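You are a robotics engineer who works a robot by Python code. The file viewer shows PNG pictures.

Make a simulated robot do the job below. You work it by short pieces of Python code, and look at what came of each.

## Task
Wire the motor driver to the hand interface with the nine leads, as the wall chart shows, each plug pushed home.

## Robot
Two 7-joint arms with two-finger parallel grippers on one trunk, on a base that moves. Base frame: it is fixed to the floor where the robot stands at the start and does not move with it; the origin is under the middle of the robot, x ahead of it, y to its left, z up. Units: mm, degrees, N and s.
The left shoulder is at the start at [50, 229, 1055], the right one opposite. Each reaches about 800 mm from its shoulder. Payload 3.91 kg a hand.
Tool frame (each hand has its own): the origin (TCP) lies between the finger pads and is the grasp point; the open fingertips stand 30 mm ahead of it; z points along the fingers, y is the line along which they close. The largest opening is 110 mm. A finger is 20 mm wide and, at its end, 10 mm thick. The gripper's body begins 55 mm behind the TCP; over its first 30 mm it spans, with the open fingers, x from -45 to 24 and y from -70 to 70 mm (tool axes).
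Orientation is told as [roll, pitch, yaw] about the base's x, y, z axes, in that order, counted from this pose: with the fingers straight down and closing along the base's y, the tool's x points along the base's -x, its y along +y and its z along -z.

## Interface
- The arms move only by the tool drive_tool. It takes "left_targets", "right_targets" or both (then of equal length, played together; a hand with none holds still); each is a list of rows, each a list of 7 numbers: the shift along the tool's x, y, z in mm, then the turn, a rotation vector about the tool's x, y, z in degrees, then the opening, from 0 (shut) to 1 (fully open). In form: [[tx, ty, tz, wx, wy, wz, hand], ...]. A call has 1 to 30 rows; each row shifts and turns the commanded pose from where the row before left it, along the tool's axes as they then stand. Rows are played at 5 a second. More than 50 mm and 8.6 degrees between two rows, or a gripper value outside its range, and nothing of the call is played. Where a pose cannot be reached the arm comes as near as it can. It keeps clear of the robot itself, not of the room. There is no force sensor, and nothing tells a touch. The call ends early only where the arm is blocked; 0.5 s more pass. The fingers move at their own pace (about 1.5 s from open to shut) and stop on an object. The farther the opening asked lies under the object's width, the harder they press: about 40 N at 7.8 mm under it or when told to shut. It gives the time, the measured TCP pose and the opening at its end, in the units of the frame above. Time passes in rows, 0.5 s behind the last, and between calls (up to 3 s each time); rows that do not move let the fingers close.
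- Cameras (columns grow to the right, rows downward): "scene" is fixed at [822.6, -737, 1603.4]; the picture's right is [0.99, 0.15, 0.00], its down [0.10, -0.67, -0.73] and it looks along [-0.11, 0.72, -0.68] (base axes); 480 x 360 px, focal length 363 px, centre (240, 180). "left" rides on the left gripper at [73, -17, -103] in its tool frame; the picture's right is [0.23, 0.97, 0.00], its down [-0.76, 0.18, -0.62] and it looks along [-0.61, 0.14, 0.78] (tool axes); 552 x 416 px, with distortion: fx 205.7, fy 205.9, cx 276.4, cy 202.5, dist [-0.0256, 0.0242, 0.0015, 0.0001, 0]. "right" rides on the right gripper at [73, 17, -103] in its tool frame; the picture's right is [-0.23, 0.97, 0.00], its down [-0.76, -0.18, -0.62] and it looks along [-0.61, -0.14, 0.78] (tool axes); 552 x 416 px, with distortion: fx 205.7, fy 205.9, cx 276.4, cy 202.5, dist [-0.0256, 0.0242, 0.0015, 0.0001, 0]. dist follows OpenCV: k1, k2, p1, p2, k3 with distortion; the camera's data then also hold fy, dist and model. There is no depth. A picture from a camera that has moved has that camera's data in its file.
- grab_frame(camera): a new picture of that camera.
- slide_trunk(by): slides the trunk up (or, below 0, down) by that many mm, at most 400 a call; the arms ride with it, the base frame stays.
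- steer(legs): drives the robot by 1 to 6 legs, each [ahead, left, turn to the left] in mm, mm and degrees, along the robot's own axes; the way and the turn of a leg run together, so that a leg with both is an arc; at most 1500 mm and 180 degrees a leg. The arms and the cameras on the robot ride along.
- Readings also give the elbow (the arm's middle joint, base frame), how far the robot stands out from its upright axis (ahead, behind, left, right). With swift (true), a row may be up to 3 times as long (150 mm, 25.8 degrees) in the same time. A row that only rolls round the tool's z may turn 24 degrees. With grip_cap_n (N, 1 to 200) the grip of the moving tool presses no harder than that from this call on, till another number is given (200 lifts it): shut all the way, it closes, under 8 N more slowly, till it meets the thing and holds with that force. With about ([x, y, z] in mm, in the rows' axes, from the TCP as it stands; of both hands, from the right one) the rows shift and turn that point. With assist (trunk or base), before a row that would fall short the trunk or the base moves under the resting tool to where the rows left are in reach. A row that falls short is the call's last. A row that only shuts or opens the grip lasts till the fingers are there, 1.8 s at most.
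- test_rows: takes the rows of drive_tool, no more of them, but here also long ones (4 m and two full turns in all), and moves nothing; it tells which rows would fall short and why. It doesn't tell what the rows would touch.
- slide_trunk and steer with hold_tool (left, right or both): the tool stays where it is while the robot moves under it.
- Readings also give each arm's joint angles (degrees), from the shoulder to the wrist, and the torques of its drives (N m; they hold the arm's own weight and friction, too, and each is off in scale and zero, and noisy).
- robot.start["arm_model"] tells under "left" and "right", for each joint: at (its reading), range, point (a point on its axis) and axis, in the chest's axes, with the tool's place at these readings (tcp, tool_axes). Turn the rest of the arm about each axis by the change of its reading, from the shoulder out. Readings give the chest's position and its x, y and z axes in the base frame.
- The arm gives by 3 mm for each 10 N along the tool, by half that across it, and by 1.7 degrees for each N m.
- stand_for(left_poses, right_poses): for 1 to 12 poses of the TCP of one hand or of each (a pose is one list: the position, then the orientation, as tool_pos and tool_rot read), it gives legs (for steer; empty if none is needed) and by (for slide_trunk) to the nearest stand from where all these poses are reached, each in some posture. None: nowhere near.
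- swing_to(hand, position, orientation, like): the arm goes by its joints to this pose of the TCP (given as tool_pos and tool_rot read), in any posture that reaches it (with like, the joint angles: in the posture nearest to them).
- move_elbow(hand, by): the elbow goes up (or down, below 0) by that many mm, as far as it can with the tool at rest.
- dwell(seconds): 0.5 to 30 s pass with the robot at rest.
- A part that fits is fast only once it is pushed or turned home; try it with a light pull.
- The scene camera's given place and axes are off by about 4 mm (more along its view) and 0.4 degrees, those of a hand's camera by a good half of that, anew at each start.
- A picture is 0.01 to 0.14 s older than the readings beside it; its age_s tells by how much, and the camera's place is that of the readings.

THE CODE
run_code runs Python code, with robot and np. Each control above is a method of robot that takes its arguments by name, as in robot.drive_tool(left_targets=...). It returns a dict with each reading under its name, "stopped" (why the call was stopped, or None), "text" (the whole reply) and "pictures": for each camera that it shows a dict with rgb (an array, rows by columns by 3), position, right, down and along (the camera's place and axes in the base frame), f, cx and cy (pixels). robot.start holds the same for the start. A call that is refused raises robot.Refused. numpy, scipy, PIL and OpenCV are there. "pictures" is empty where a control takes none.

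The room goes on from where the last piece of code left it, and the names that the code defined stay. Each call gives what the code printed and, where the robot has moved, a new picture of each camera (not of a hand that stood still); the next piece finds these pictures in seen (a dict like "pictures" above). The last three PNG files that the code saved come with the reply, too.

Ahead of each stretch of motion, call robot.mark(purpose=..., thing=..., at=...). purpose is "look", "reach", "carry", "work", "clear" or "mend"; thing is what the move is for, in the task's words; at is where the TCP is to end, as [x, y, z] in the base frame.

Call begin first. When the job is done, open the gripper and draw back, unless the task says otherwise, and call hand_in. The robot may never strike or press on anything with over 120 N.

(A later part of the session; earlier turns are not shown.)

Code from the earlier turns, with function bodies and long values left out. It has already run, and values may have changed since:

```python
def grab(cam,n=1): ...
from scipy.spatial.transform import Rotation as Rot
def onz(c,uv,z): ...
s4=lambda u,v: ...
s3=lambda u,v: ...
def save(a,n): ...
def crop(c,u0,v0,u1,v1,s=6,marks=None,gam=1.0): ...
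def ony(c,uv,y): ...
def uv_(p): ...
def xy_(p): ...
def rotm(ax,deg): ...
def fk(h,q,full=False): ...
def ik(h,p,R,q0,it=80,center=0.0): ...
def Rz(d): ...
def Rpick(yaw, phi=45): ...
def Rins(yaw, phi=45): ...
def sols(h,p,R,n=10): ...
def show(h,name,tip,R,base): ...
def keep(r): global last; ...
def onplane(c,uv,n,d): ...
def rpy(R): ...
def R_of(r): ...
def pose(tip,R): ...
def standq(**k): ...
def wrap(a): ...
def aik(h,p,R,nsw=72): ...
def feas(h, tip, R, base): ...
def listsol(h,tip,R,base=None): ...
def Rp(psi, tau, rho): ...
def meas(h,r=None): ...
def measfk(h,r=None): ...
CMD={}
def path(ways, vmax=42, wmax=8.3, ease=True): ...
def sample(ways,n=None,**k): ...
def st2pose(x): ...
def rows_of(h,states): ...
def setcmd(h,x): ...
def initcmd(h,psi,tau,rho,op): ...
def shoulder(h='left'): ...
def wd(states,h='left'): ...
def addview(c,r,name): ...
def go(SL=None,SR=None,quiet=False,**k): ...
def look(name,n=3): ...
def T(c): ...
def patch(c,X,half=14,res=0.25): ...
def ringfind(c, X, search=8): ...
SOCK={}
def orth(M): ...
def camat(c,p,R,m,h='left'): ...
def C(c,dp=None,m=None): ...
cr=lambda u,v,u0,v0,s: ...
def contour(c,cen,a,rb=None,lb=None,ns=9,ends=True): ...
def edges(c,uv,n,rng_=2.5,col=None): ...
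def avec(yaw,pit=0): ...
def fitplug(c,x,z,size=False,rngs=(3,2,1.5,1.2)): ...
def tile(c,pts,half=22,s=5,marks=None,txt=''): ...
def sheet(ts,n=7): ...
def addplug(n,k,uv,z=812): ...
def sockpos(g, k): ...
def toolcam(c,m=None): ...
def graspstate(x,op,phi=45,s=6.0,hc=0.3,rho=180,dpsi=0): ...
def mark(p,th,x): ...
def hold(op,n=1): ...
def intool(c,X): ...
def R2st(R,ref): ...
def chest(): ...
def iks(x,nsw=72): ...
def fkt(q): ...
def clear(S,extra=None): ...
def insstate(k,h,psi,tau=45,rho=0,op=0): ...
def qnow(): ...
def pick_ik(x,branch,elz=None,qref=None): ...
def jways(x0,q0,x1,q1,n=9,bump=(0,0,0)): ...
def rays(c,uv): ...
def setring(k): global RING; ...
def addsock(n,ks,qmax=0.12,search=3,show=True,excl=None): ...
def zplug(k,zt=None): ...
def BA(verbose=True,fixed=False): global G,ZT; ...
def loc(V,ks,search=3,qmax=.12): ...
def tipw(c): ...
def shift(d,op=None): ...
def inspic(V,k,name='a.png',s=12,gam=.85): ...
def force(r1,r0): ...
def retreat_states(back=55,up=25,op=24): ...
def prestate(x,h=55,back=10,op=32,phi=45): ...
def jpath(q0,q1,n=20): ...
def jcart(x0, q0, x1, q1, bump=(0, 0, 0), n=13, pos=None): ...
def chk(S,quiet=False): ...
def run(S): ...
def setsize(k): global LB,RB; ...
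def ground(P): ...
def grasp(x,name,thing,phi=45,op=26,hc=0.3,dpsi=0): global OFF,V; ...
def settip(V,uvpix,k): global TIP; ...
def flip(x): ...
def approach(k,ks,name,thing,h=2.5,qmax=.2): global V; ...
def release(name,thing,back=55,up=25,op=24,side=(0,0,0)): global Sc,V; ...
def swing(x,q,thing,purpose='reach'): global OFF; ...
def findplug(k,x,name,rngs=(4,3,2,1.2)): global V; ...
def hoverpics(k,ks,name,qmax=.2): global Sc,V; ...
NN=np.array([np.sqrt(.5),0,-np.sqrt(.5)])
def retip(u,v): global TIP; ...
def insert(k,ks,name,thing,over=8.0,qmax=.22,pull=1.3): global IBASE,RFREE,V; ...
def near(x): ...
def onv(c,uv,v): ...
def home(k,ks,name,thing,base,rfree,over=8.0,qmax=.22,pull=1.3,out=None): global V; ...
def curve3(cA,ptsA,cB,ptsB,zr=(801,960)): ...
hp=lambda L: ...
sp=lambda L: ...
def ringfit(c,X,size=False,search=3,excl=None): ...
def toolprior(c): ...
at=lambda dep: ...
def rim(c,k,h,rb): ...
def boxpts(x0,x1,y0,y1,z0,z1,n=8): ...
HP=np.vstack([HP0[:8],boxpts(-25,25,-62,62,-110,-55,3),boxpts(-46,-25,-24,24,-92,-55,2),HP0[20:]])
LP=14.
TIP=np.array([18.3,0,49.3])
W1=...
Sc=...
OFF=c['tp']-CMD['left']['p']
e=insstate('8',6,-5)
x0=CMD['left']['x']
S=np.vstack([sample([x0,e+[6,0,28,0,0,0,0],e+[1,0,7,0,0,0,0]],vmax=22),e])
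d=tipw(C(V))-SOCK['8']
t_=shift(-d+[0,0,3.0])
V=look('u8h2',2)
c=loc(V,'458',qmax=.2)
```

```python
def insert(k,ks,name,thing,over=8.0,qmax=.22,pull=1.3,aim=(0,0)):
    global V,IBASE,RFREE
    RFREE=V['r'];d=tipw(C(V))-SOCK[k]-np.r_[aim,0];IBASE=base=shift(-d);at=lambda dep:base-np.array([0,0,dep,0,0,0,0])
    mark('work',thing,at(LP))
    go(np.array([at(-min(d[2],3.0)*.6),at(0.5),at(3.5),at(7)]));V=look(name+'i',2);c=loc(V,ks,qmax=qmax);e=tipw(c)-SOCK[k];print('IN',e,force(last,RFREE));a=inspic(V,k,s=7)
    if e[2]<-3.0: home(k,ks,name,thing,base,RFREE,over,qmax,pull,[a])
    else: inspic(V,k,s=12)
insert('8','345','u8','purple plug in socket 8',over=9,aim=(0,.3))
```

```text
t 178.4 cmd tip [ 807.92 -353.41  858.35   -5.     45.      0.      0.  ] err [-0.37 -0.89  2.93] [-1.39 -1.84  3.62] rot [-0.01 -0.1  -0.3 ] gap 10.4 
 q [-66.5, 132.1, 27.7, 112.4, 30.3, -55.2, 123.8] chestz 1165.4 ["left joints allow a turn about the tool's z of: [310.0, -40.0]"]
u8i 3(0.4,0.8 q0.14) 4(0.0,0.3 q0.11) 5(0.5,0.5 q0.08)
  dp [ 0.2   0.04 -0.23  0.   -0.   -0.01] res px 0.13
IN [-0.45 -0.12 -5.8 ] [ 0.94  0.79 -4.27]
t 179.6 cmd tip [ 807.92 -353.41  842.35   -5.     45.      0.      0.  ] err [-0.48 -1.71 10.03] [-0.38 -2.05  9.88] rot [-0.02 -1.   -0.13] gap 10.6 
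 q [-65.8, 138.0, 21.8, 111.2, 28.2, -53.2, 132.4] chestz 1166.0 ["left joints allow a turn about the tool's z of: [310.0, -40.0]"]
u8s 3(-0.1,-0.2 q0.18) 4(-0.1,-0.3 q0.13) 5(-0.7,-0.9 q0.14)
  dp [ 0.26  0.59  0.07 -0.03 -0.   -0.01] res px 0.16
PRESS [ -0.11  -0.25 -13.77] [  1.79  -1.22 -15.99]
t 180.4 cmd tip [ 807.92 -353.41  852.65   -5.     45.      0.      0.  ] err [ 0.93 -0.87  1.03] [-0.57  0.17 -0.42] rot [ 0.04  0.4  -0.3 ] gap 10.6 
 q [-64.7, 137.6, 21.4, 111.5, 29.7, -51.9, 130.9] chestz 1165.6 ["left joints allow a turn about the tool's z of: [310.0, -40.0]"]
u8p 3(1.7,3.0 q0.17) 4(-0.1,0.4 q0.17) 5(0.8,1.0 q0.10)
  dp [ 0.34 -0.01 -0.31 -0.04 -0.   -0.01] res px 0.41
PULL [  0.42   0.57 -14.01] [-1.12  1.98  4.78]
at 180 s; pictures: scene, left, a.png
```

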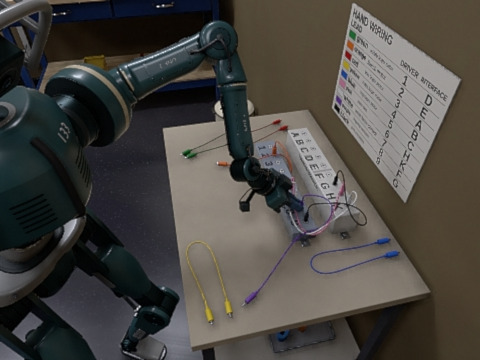

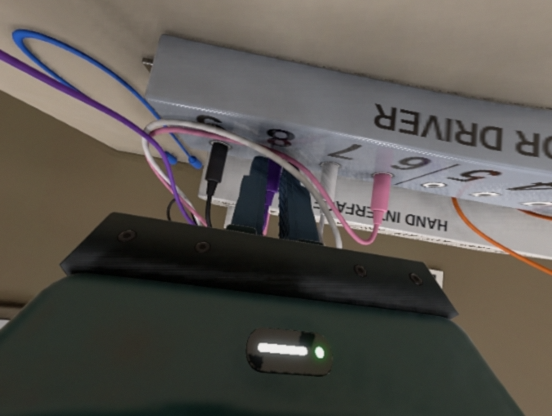

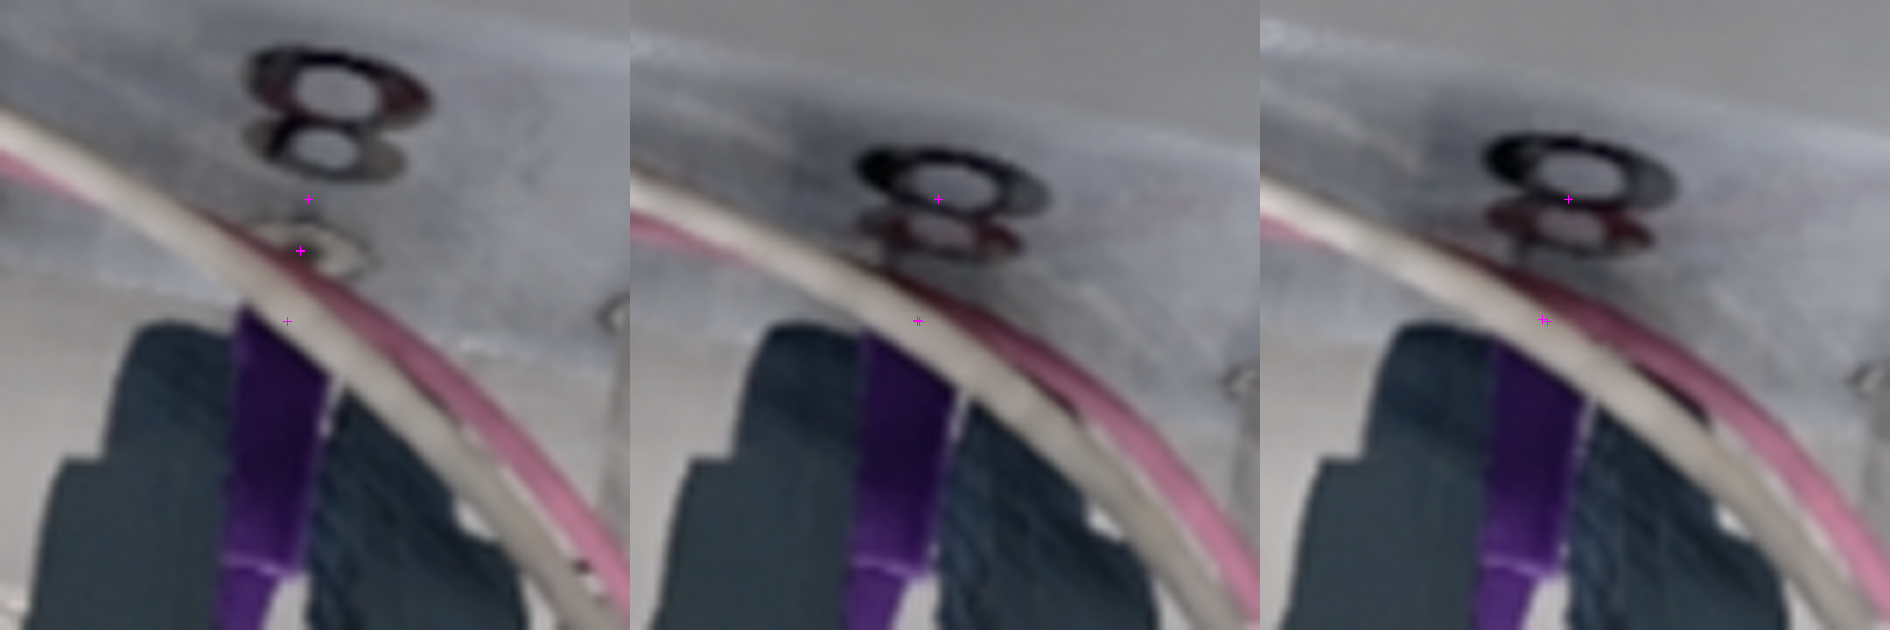

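```python
release('u8r','purple plug in socket 8',back=55,up=35,op=24)
c=loc(V,'345',qmax=.22)
m=np.vstack([rim(c,k,27,5.7) for k in '6789']+[rim(c,k,0,5.7) for k in '6789'])
save(crop(V,210,70,410,160,8,m,.6),'c.png')
```

```text
t 182.3 cmd tip [ 769.17 -350.02  926.54   -5.     45.      0.     32.  ] err [-0.83 -0.84  2.74] [-1.33  0.25  1.19] rot [-0.09 -0.19  0.13] gap 34.6 
 q [-48.8, 134.1, 19.4, 125.5, 37.9, -58.3, 125.2] chestz 1165.5 ["left joints allow a turn about the tool's z of: [310.0, -60.0]"]
u8r 3(0.8,1.2 q0.07) 4(0.7,0.8 q0.06) 5(0.8,0.5 q0.05)
  dp [ 0.16  0.07 -0.6  -0.02  0.   -0.01] res px 0.08
at 182 s; pictures: scene, left, b.png, a.png, c.png
```

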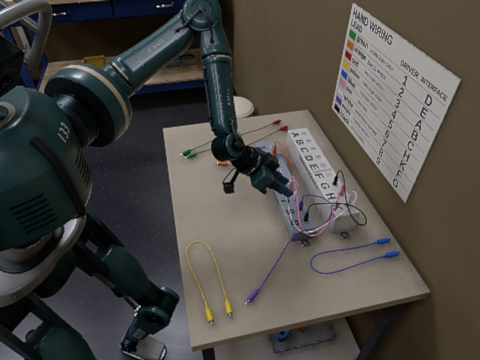

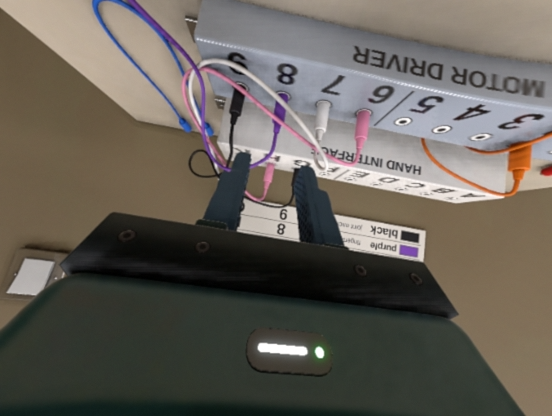

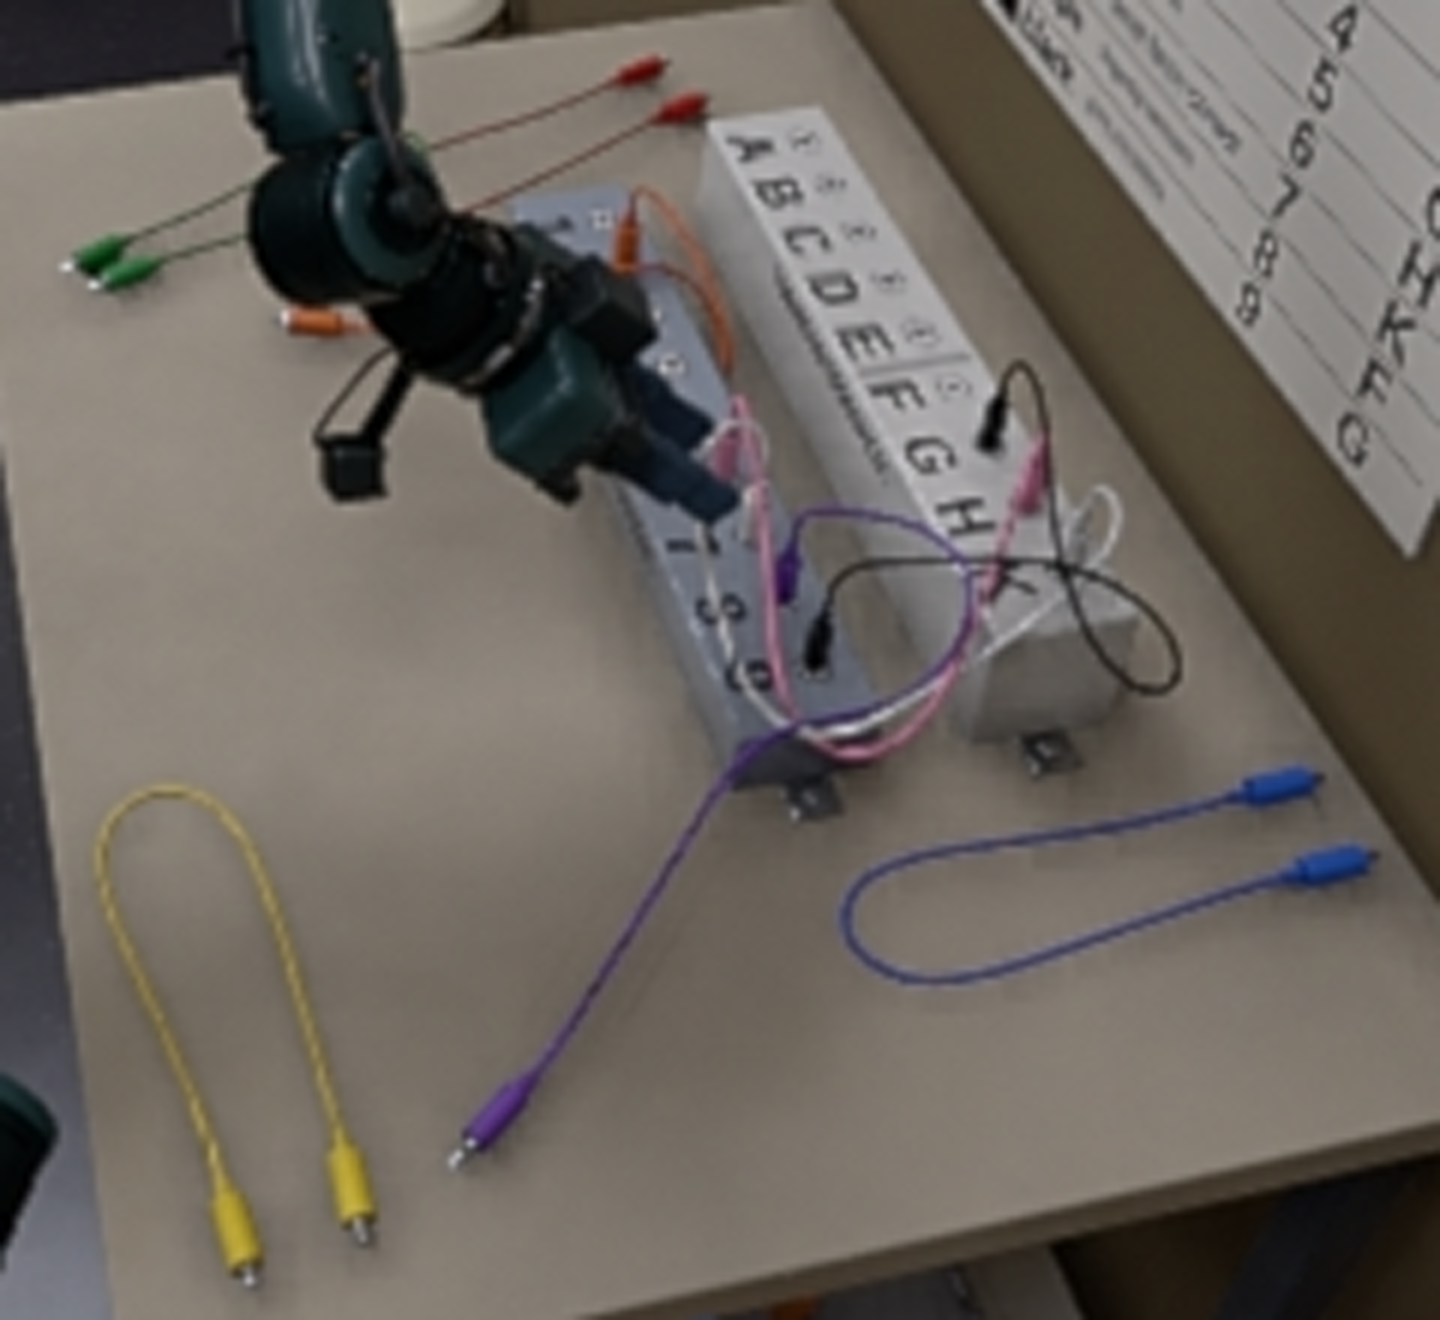

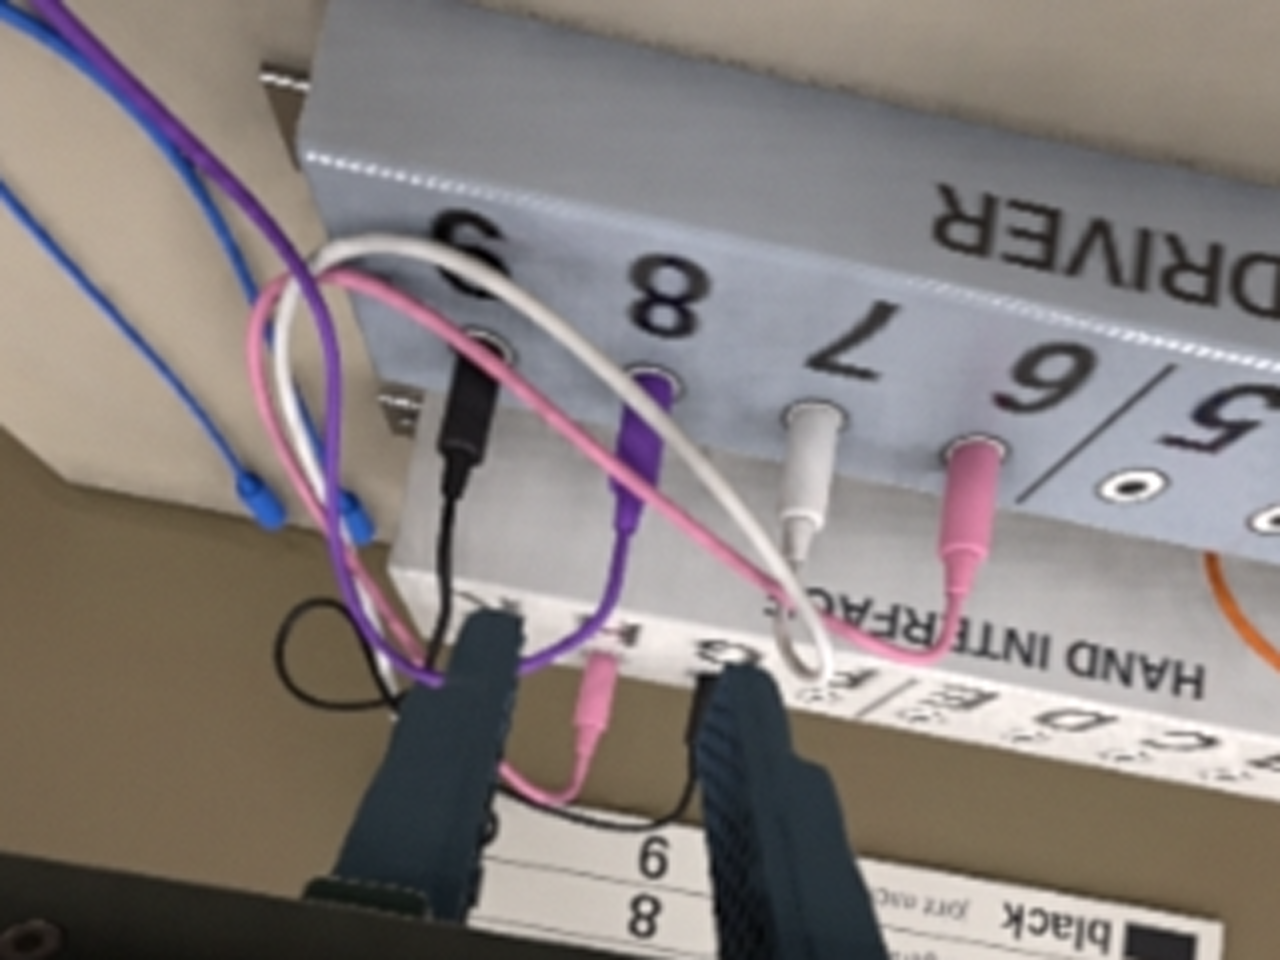

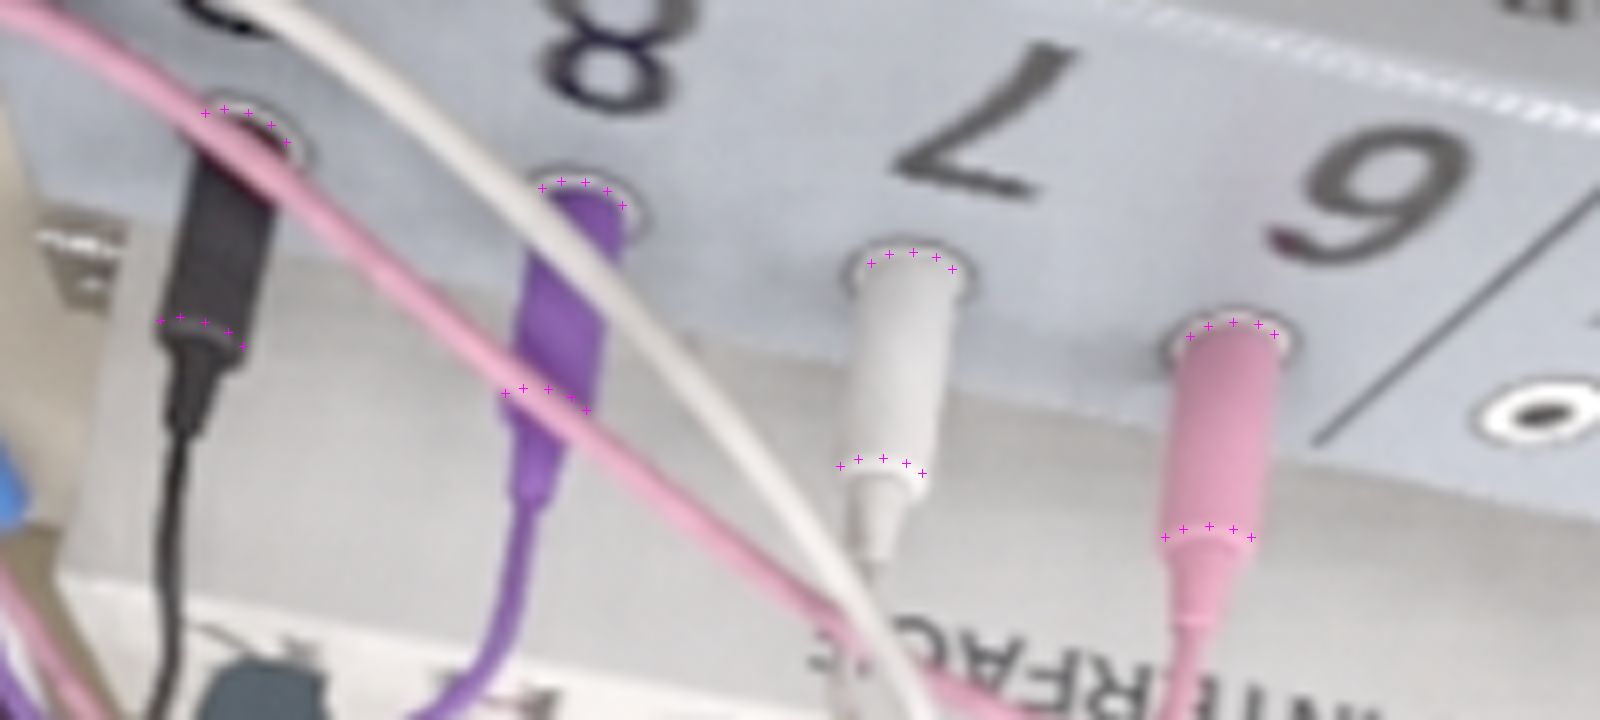

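```python
cs=C(Sc);save(crop(Sc,235,280,275,315,24),'b.png')
def fromscene(p0,p1,k,org=(170,110,6)):
    cs=C(Sc);a=onz(cs,cr(*p0,*org),zplug(k));b=onz(cs,cr(*p1,*org),zplug(k));return np.r_[(a+b)[:2]/2,np.degrees(np.arctan2(*(a-b)[1::-1]))]
xu=fromscene((474,1141),(519,1089),'u');print(xu)
OFF=np.array([-.4,-.3,1.2])
def preflip(x,**k):
    p=flip(prestate(x,**k));p[5]=wrap(p[5]);p[3]=wrap(p[3]);return p
p_=preflip(xu);print(p_);x0=CMD['left']['x']
S=sample([x0,[700,-440,935,18,5,0,32],p_]);print(clear(S),wd(S));chk(np.vstack([S,p_+[-7,-7,-55,0,0,0,0]]))
```

```text
[ 619.79 -560.57 -142.3 ]
[ 627.25 -554.81  862.08   37.7   -45.      0.     32.  ]
[96, 126, 128, 130, 131, 133, 131, 124, 114, 102, 87, 71, 54] [329 345 363 382 401 418 434 448 461 472 483 494 506]
14 rows; left hand would fall short: row 10, 11, 12, 13, 14 (row 10: joint 1, 2 at its end (1 is at the shoulder); short by 5.0 mm and 1.0 degrees; another posture of the arm reaches the last pose; with assist the robot looks for a place from which the rows are in reac
at 182 s; pictures: scene, b.png
```

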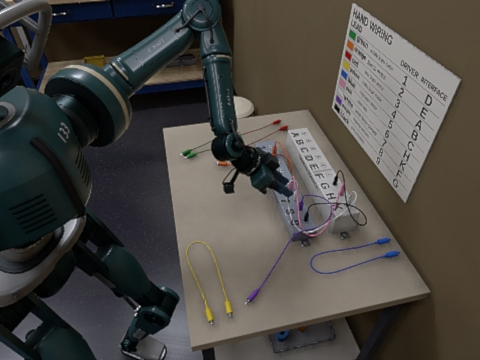

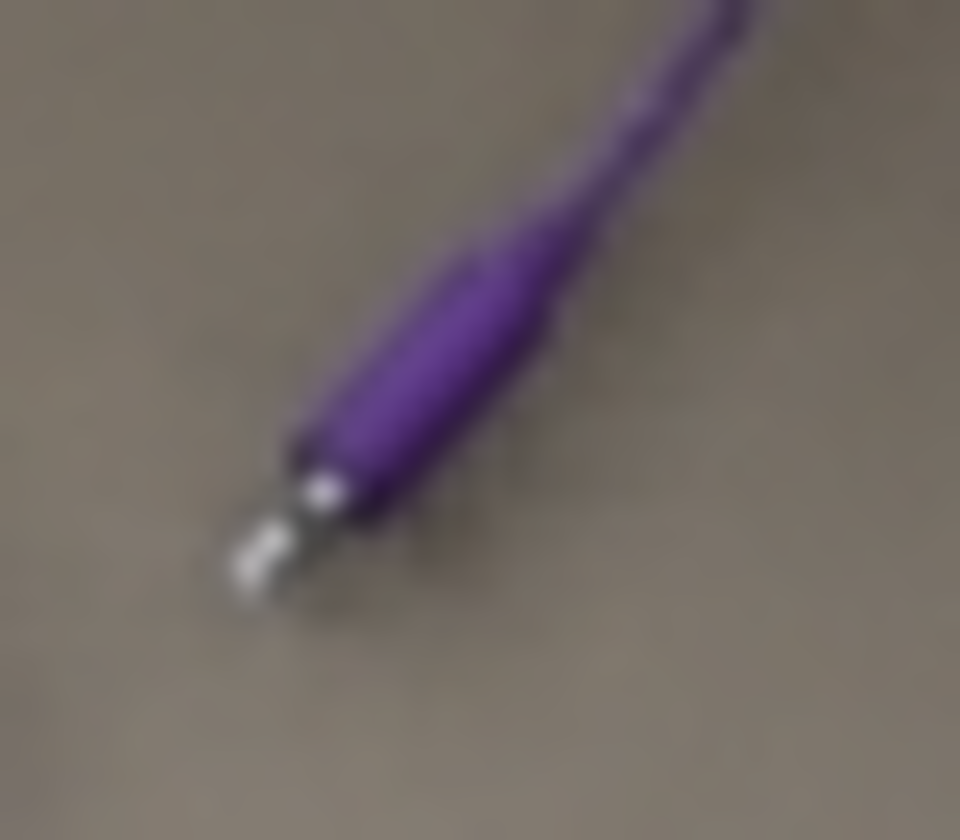

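```python
print([j['range'] for j in robot.start['arm_model']['left']['joints']] if 'joints' in robot.start['arm_model']['left'] else robot.start['arm_model']['left'].keys())
o=iks(p_,36);print(o.round().astype(int));print(qnow(),fk('left',qnow(),True)[2][3])
```

```text
dict_keys(['at', 'range', 'point', 'axis', 'slides', 'tcp', 'tool_axes'])
[[  36    8   -7   76 -120  114  -84  247  268 -237    1]
 [  37   14  -16   76 -111  109  -81  249  297 -229    6]
 [  39   19  -24   76 -103  103  -79  252  324 -216   12]
 [  43   25  -33   76  -95   97  -79  256  348 -200   18]
 [  47   29  -43   76  -87   90  -78  262  369 -179   25]
 [  52   33  -54   76  -79   84  -79  268  386 -155   31]
 [  58   36  -66   76  -71   78  -81  276  399 -129   37]
 [  66   38  -78   76  -62   72  -83  284  406 -101   43]
 [  73   39  -91   76  -53   67  -87  293  409  -73   48]
 [  81   38 -103   76  -44   63  -92  302  406  -44   44]
 [  88   36 -116   76  -33   59  -97  310  398  -17   31]
 [  95   33 -127   76  -22   56 -104  319  385    9   20]
 [ 100   29 -138   76  -10   54 -111  326  367   32    9]
 [  36    8   -7   76   60 -114   96  247  268 -237    1]
 [  37   14  -16   76   69 -109   99  249  297 -229    6]
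 [  39   19  -24   76   77 -103  101  252  324 -216   12]
 [  43   25  -33   76   85  -97  101  256  348 -200   18]
 [  47   29  -43   76   93  -90  102  262  369 -179   25]
 [  52   33  -54   76  101  -84  101  268  386 -155   31]
 [  58   36  -66   76  109  -78   99  276  399 -129   37]
 [  66   38  -78   76  118  -72   97  284  406 -101   43]
 [  73   39  -91   76  127  -67   93  293  409  -73   37]
 [  81   38 -103   76  136  -63   88  302  406  -44   28]
 [  88   36 -116   76  147  -59   83  310  398  -17   17]
 [  95   33 -127   76  158  -56   76  319  385    9    6]]
[-48.8 134.1  19.4 125.5  37.9 -58.3 125.2] [228.33 447.07 131.05]
at 182 s; pictures: none, as the robot has not moved
```

```python
for q1 in ([58,36,-66,76,109,-78,99],[66,38,-78,76,118,-72,97]):
    J=jpath(qnow(),np.array(q1,float));print(clear(J));print(J[::2,:6].round().astype(int).tolist())
# alternative: lower the elbow first
o=iks(CMD['left']['x'],36);print(o[o[:,5]<0].round().astype(int))
```

```text
[93, 101, 102, 96, 84, 66, 45, 23, 4, -15, -35, -51, -38, -29, -28, -21, -9, 6, 26, 48]
[[796, -302, 942, 3, 46, -2], [822, -212, 951, 17, 44, -7], [820, -146, 933, 27, 38, -14], [801, -116, 894, 31, 27, -22], [777, -128, 846, 26, 15, -35], [752, -178, 804, -41, 5, -106], [729, -255, 779, -110, 15, -174], [703, -346, 778, -123, 27, -183], [674, -437, 798, -131, 36, -183], [640, -520, 834, -139, 43, -182]]
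[93, 99, 99, 92, 78, 60, 38, 20, -1, -22, -41, -30, -25, -26, -23, -14, 0, 16, 36, 57]
[[795, -299, 941, 4, 46, -2], [819, -207, 948, 18, 43, -7], [813, -141, 927, 27, 36, -14], [792, -116, 886, 31, 24, -23], [766, -135, 838, 19, 12, -42], [742, -191, 799, -75, 7, -139], [719, -271, 779, -112, 19, -176], [696, -362, 783, -122, 30, -182], [670, -450, 807, -130, 39, -182], [640, -527, 844, -138, 44, -181]]
[[  16   40  -14  125   10  -96   51  134  423 -228   19]
 [  19   48  -22  125   16  -94   60  138  454 -195   19]
 [  26   56  -32  125   20  -92   69  145  479 -158   19]
 [  36   63  -46  125   25  -88   77  153  498 -117   19]
 [  54   68  -66  125   29  -84   85  164  509  -74   19]
 [  77   69  -93  125   32  -80   93  175  512  -30   19]
 [ 100   67 -119  125   34  -75  101  188  507   14   19]
 [ 115   61 -138  125   36  -69  108  201  495   55    9]]
at 182 s; pictures: none, as the robot has not moved
```

```python
print(robot.start['arm_model']['left']['range'])
def jp2(q0,q1,n=14):
    P=[];mn=1e9
    for t in np.linspace(0,1,n+1):
        p,R=fkt(q0+(q1-q0)*t);P.append(p+30*R[:,2]);Q_=p+HP@R.T;g=ground(Q_);m=(Q_[:,0]>755)&(Q_[:,0]<960)&(Q_[:,1]<-60)&(Q_[:,1]>-470);g[m]=np.where(Q_[m,0]>860,950,915)
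        if t>0: mn=min(mn,(Q_[:,2]-g).min())
    P=np.array(P);return mn,np.linalg.norm(np.diff(P,axis=0),axis=1).sum(),P
res=[];q0=qnow()
for u in (600,660,720):
  for v in (-360,-440,-520):
    for z in (930,1000):
      for ps,ta in ((0,30),(15,10),(25,-15),(-10,45),(-20,10)):
        x=np.array([u,v,z,ps,ta,0,32.]);o=iks(x,24)
        if o is None: continue
        for r in o[(o[:,5]<0)&(o[:,1]<88)&(o[:,-1]>12)]:
            mn,L_,P_=jp2(q0,r[:7],8);res.append((L_+np.linalg.norm(x[:3]-p_[:3]),mn,x,r[:7]))
res=[r for r in res if r[1]>8];res.sort(key=lambda r:r[0])
for r in res[:8]:print(round(r[0]),round(r[1]),r[2],r[3].round())
```

```text
[[-66.0, 170.0], [-23.0, 147.0], [-147.0, 147.0], [2.0, 144.0], [-164.0, 164.0], [-115.0, 115.0], [-172.0, 172.0]]
684 20 [ 660. -360.  930.  -20.   10.    0.   32.] [ 58.  65. -58. 124.  72. -96.  66.]
712 10 [ 600. -440.  930.  -20.   10.    0.   32.] [ 83.  51. -86. 126.  76. -91.  87.]
716 16 [ 600. -360.  930.   25.  -15.    0.   32.] [ 59.  67. -58. 120.  95. -94. 108.]
724 47 [ 660. -360. 1000.  -20.   10.    0.   32.] [  73.   65.  -60.  124.   83. -102.   67.]
727 15 [ 660. -360.  930.  -20.   10.    0.   32.] [ 91.  68. -95. 124.  79. -83.  70.]
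742 10 [ 660. -360.  930.   15.   10.    0.   32.] [ 89.  64. -92. 122.  78. -90. 107.]
755 31 [ 600. -440. 1000.  -20.   10.    0.   32.] [ 94.  50. -84. 125.  87. -95.  87.]
755 42 [ 600. -360. 1000.   25.  -15.    0.   32.] [  74.   67.  -62.  119.  105. -100.  111.]
at 182 s; pictures: none, as the robot has not moved
```

```python
def iks_at(x,dth,dz=0,nsw=72,dxy=(0,0)):
    cp,cR=chest();cR=Rot.from_euler('z',dth,degrees=True).as_matrix()@cR;cp=cp+[dxy[0],dxy[1],dz];p,R=st2pose(x);o=aik('left',cR.T@(p-cp),cR.T@R,nsw)
    return None if o is None or not len(o) else o[(o[:,9]+cp[2]>920)]
TIPs=TIP.copy()
keyp={'u2':near(graspstate(xu,26)),'F':insstate('F',-14,-65),'o2':graspstate(np.array([642,-73,154.]),26),'E':insstate('E',-10,-65),'g':graspstate(np.array([545,-8,-157.]),26),'1':insstate('1',-10,-25),'D':insstate('D',-10,-65),'b0':graspstate(np.array([1001,-485,0.]),26),'b1':graspstate(np.array([1002,-529,0.]),26),'5':insstate('5',-10,-45),'C':insstate('C',-10,-60),'y0':graspstate(np.array([554,-581,-84.]),26),'4':insstate('4',-10,-40),'B':insstate('B',-10,-55),'r0':graspstate(np.array([901,75,14.]),26),'r1':graspstate(np.array([889,119,19.]),26),'3':insstate('3',-10,-20),'A':insstate('A',-10,-45)}
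for k,x in keyp.items():
    s=k.ljust(3)
    for dth in (0,-15,-20):
        o=iks_at(x,dth,nsw=48)
        if o is None or not len(o): s+=' | none';continue
        o=o[o[:,5]<0];f=lambda m:int(o[m,-1].max()) if m.any() else -1
        s+=' | %3d %3d'%(f(o[:,1]<90),f(o[:,1]>90))
    print(s)
Rr=grab('right',1);save(Rr['rgb'],'a.png')
```

```text
u2  |  46  -1 |  47  -1 |  50  -1
F   |  57   0 |  49  23 |  42  30
o2  |  27  -1 |  34  36 |  33  40
E   |  53   1 |  44  25 |  38  32
g   |  25  32 |  19  22 |  17  15
1   |  45  39 |  33  24 |  32  24
D   |  50  -1 |  41  27 |  37  33
b0  | none |  51  -1 |  58  -1
b1  | none |  40  -1 |  49  -1
5   |  39  39 |  34  31 |  32  27
C   |  51   2 |  38  32 |  35  37
y0  |  28  -1 |  17  -1 |  14  -1
4   |  40  40 |  35  25 |  33  24
B   |  49   4 |  37  34 |  34  41
r0  |  57  12 |  42  45 |  38  46
r1  |  47  25 |  40  47 |  34  48
3   |  33  33 |  31  28 |  31  21
A   |  53  12 |  39  39 |  36  41
at 182 s; pictures: a.png
```

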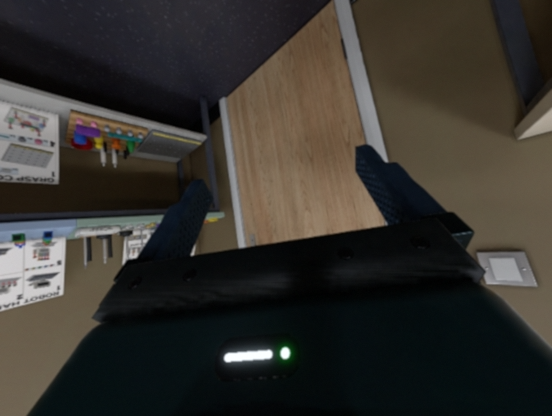

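```python
from scipy.optimize import minimize
RNG=np.array(robot.start['arm_model']['left']['range'])
def swcost(q1,q0,goal,verbose=False,n=8,hz=(950,918)):
    P=[];Rs=[];pen=0;mn=1e9
    for t in np.linspace(0,1,n+1):
        p,R=fkt(q0+(q1-q0)*t);P.append(p+30*R[:,2]);Rs.append(R);Q_=p+HP@R.T;g=np.full(len(Q_),850.);m=(Q_[:,0]>755)&(Q_[:,0]<960)&(Q_[:,1]<-60)&(Q_[:,1]>-470);g[m]=np.where(Q_[m,0]>860,hz[0],hz[1])
        if t>0: cl=(Q_[:,2]-g).min();mn=min(mn,cl);pen+=max(0,15-cl)*8
    pg,Rg=st2pose(goal);P.append(goal[:3]);Rs.append(Rg);P=np.array(P);Rs=Rot.from_matrix(Rs)
    L_=np.linalg.norm(np.diff(P,axis=0),axis=1).sum();A_=np.degrees((Rs[:-1].inv()*Rs[1:]).magnitude()).sum()
    pen+=10*np.maximum(0,RNG[:,0]+15-q1).sum()+10*np.maximum(0,q1-RNG[:,1]+15).sum()+10*max(0,q1[1]-82)+10*max(0,35-q1[0])+10*max(0,q1[5]+25)
    if verbose: print('len',L_,'ang',A_,'clear',mn,'\n',P.round().astype(int).tolist())
    return L_+1.5*A_+pen
best=None
for st in ([58,65,-58,124,72,-96,66],[45,75,-40,125,60,-90,90],[73,65,-60,124,83,-102,67]):
    r=minimize(swcost,np.array(st,float),args=(q0,p_),method='Powell',options=dict(maxfev=1500,xtol=.5,ftol=1e-3))
    print(r.x.round(),r.fun);swcost(r.x,q0,p_,True)
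    if best is None or r.fun<best.fun:best=r
```

```text
[ 52.  82. -65. 129.  72. -35. 104.] 748.0016898660062
len 536.59148069701 ang 140.94013944599754 clear 15.011535408476448 
 [[768, -350, 928], [785, -289, 949], [785, -246, 955], [775, -226, 949], [759, -233, 936], [741, -263, 925], [721, -312, 923], [696, -371, 932], [666, -432, 951], [627, -555, 862]]
[ 35.  82. -48. 129.  67. -34. 103.] 694.5656874121988
len 486.87964766012806 ang 138.45735983471383 clear 15.665119248134829 
 [[768, -350, 928], [782, -300, 944], [782, -265, 949], [774, -249, 945], [761, -253, 936], [745, -277, 928], [726, -317, 926], [704, -369, 934], [676, -426, 952], [627, -555, 862]]
[ 56.  82. -69. 129.  72. -35. 105.] 759.5595952731016
len 546.7665137350311 ang 141.67319884404702 clear 15.450978052851156 
 [[768, -350, 928], [786, -287, 950], [786, -242, 957], [775, -222, 950], [759, -229, 937], [740, -261, 925], [719, -312, 923], [694, -373, 932], [663, -433, 952], [627, -555, 862]]
at 182 s; pictures: none, as the robot has not moved
```

```python
qs=np.array([38,81,-50,128,67,-35,103.]);swcost(qs,q0,p_,True)
p,R=fkt(qs);xs_=np.r_[p+30*R[:,2],R2st(R,np.array([10,30,0.])),32];print(xs_)
swing(xs_,qs,'second plug of the purple lead')
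x0=CMD['left']['x'];S=sample([x0,p_]);print(x0,clear(S),wd(S));chk(np.vstack([S,p_+[-7,-7,-55,0,0,0,0]]))
```

```text
len 497.95975623689174 ang 140.06674869202294 clear 18.292604305733335 
 [[768, -350, 928], [784, -299, 946], [785, -262, 952], [778, -245, 948], [765, -249, 939], [750, -275, 931], [733, -317, 929], [711, -371, 937], [683, -431, 956], [627, -555, 862]]
[ 682.92 -430.54  955.9   -69.9    50.97  -89.83   32.  ]
None t 185.6 err [-0.85  0.5   0.31] [0.12 0.18 0.11] [34.2, 80.6, -45.6, 128.1, 67.4, -36.1, 102.4] 1164.8
[ 682.92 -430.54  955.9   -69.9    50.97  -89.83   32.  ] [134, 129, 125, 120, 116, 111, 107, 100, 90, 81, 73, 66, 59, 54] [294 294 304 324 351 382 413 443 467 486 498 505 507 505]
15 rows; every row is in reach
at 186 s; pictures: scene, left
```

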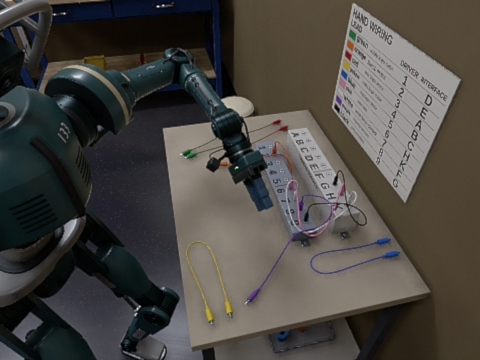

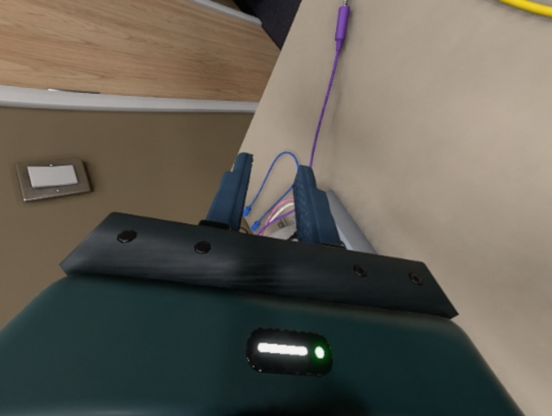

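```python
V=look('u2side',2);c=C(V);save(crop(V,315,0,370,70,14,None,.8),'c.png')
Sc=grab('scene',2);cs=C(Sc)
p_=prestate(xu);p_[3:6]=[xu[2],45,-180]
def geo(x0,x1,n):
    R0=Rp(*x0[3:6]);R1=Rp(*x1[3:6]);return np.degrees(Rot.from_matrix(R0.T@R1).magnitude())
S=sample([x0,p_]);print(len(S),geo(x0,p_,1),clear(S),wd(S));chk(np.vstack([S,p_+[-7,-7,-55,0,0,0,0]]))
setsize('u');print(fitplug(c,xu,zplug('u'),False,(6,4,3,2,1.2)))
```

```text
9 63.80709543499366 [128, 118, 107, 98, 88, 79, 70, 62, 54] [322 343 364 387 410 433 457 481 505]
10 rows; every row is in reach
(array([ 618.4 , -560.06, -142.49]), np.float64(0.05813935316312289), np.float64(23.731751417080126))
at 186 s; pictures: scene, c.png
```

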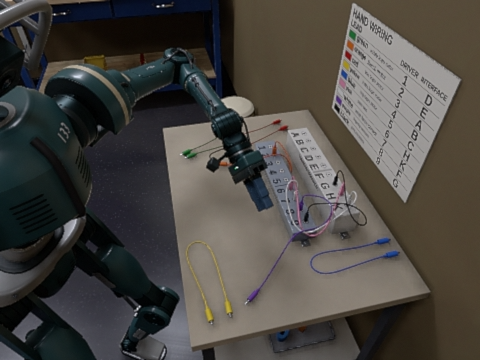

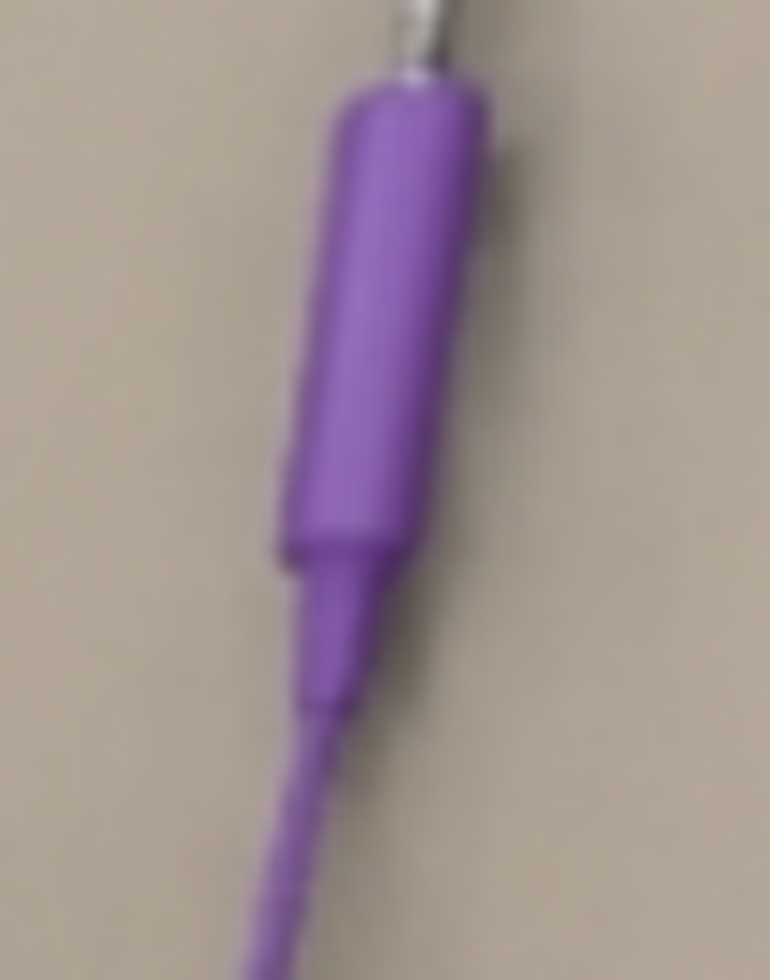

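```python
mark('reach','second plug of the purple lead',p_);go(S);xu=findplug('u',np.array([618.6,-560.1,-142.4]),'u2pre')
```

```text
t 187.9 cmd tip [ 627.25 -554.81  862.08 -142.3    45.   -180.     32.  ] err [-0.98  0.61  0.31] [-0.21  0.9  -0.89] rot [ 0.05  0.17 -0.44] gap 32.1 
 q [55.9, 35.6, -60.8, 76.1, 106.2, -81.0, 99.8] chestz 1162.9 ["left joints allow a turn about the tool's z of: [270.0, -70.0]"]
[ 618.86 -559.9  -143.55] 0.08987483408587774 sized [ 619.   -559.81 -143.5     5.81   27.17] 0.03944505515222842 off [-0.25  1.53 -0.28]
at 188 s; pictures: scene, left, a.png
```

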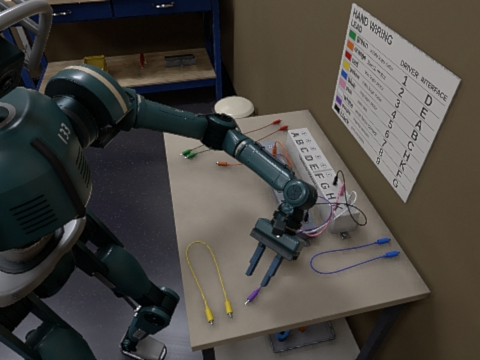

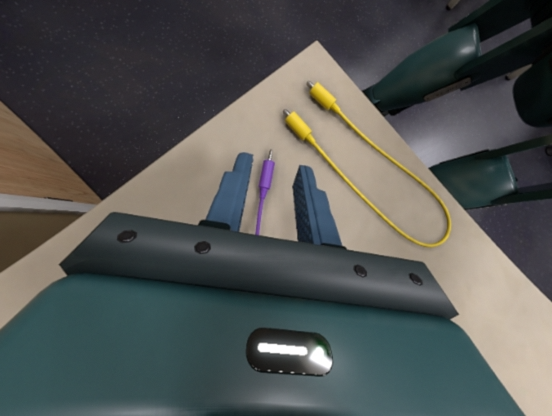

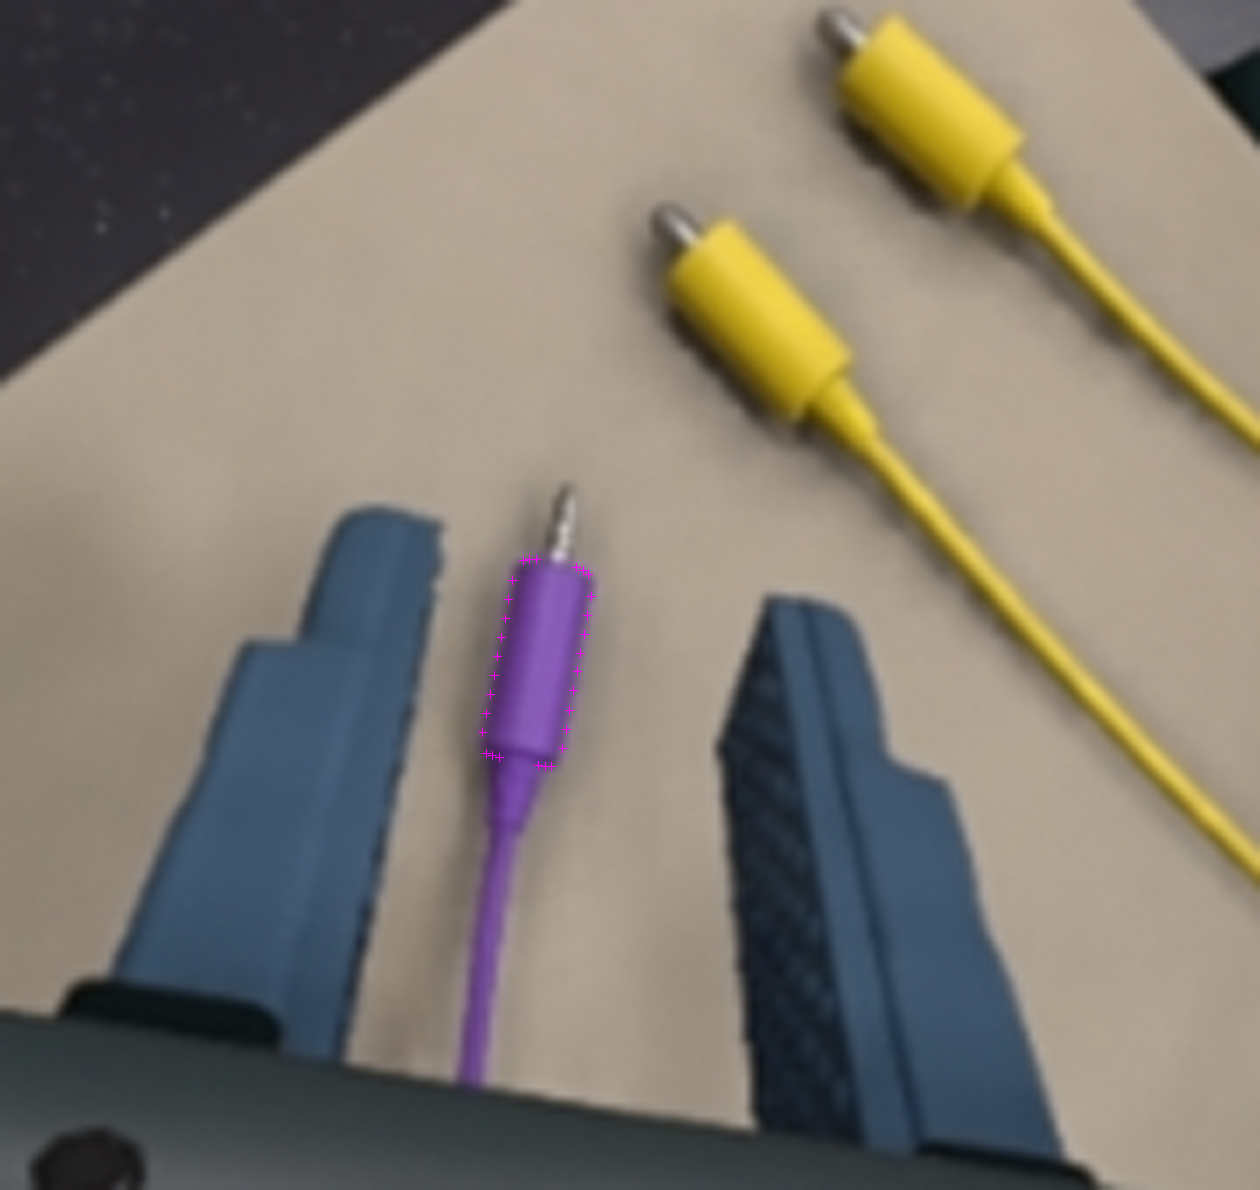

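```python
LP=14.;TIP=np.array([18.3,0,49.3])
grasp(xu,'u2g','second plug of the purple lead',hc=0.0)
```

```text
5 rows; every row is in reach
t 189.6 cmd tip [ 618.39 -561.97  808.26 -143.5    45.   -180.      0.  ] err [-0.17 -1.69 -0.17] [ 0.19  0.52 -1.64] rot [-0.11 -0.08  0.04] gap 10.0 
 q [52.0, 31.8, -62.1, 70.3, 103.6, -78.0, 94.0] chestz 1162.9 ["left joints allow a turn about the tool's z of: [260.0, -80.0]"]
off [-0.36 -0.8  -0.11]
at 190 s; pictures: scene, left, a.png
```

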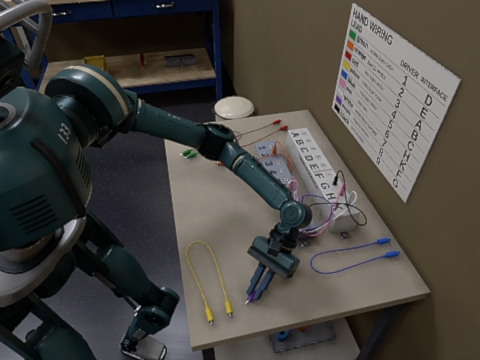

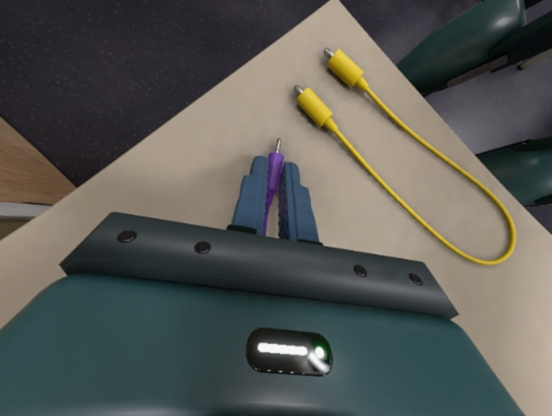

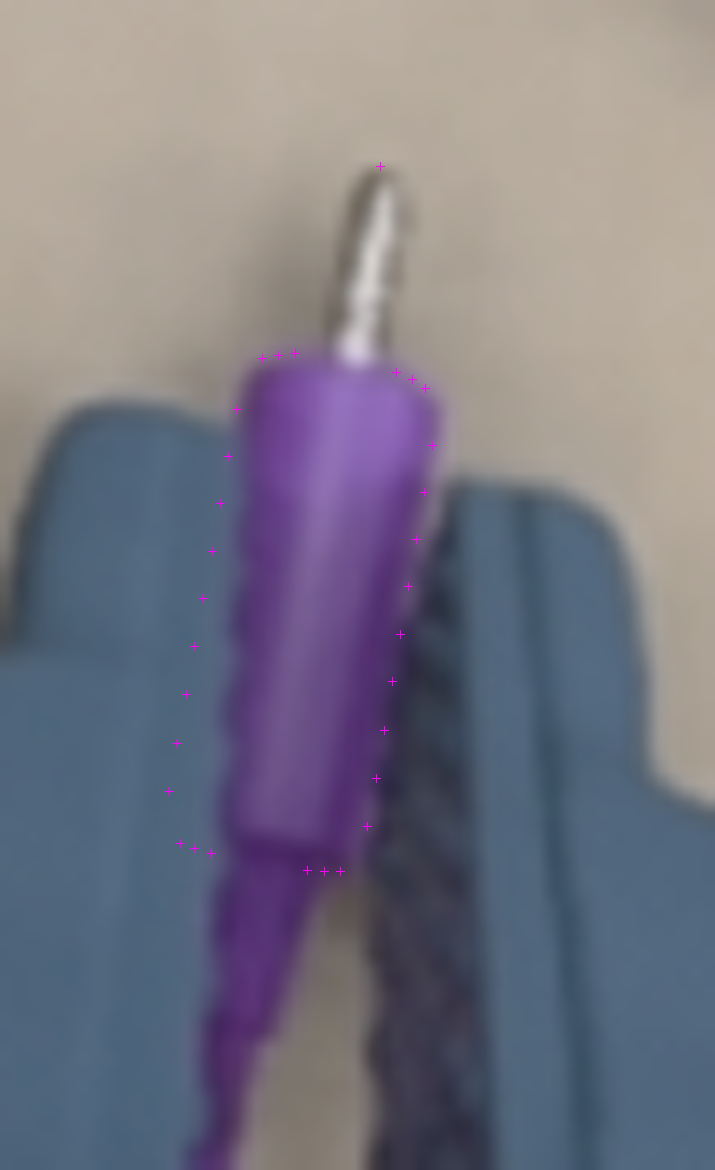

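```python
settip(V,cr(384,171,250,125,13),'u');print(NN@TIP)
x0=flip(CMD['left']['x']);x0[3]=wrap(x0[3]);x0[5]=wrap(x0[5]);setcmd('left',x0);print(x0)
OFF=np.array([-.3,-.5,1.2]);e=insstate('F',6,-65);print(e)
S=sample([x0,x0+[8,8,60,-6,7,0,0],[720,-460,975,-8,-5,0,0],[840,-330,1005,-48,32,0,0],e+[-8,-2,50,0,0,0,0],e+[0,0,10,0,0,0,0]]);S=np.vstack([S,e]);print(clear(S,TIP),wd(S))
if chk(S):
    mark('carry','second plug of the purple lead to socket F',e);run(S);hoverpics('F','CDEF','uFh')
```

```text
TIP [17.9   0.36 49.8 ]
-22.55652601580784
[ 618.39 -561.97  808.26   36.5   -45.      0.      0.  ]
[ 923.3  -269.73  907.19  -65.     45.      0.      0.  ]
[39, 73, 96, 113, 128, 140, 149, 155, 161, 148, 151, 134, 136, 138, 159, 116, 80, 54, 15, 5] [509 504 502 501 499 494 486 476 462 447 433 422 416 418 431 455 490 524 537 538]
20 rows; every row is in reach
t 194.0 cmd tip [ 923.3  -269.73  907.19  -65.     45.      0.      0.  ] err [ 1.53 -0.31 -1.01] [ 0.4   0.05 -0.85] rot [0.15 0.15 0.33] gap 10.5 
 q [54.2, 69.9, -58.5, 63.4, 117.0, -52.0, -56.3] chestz 1167.9 ["left joints allow a turn about the tool's z of: [110.0, -230.0]"]
uFh D(-0.6,1.1 q0.14) E(-0.6,1.9 q0.10) F(-0.6,3.0 q0.10)
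  dp [-0.97 -0.14  1.52 -0.02  0.    0.  ] res px 0.08
tip-socket [0.25 0.42 4.76] off [-0.03 -0.25  0.04]
at 194 s; pictures: scene, left, a.png, b.png
```

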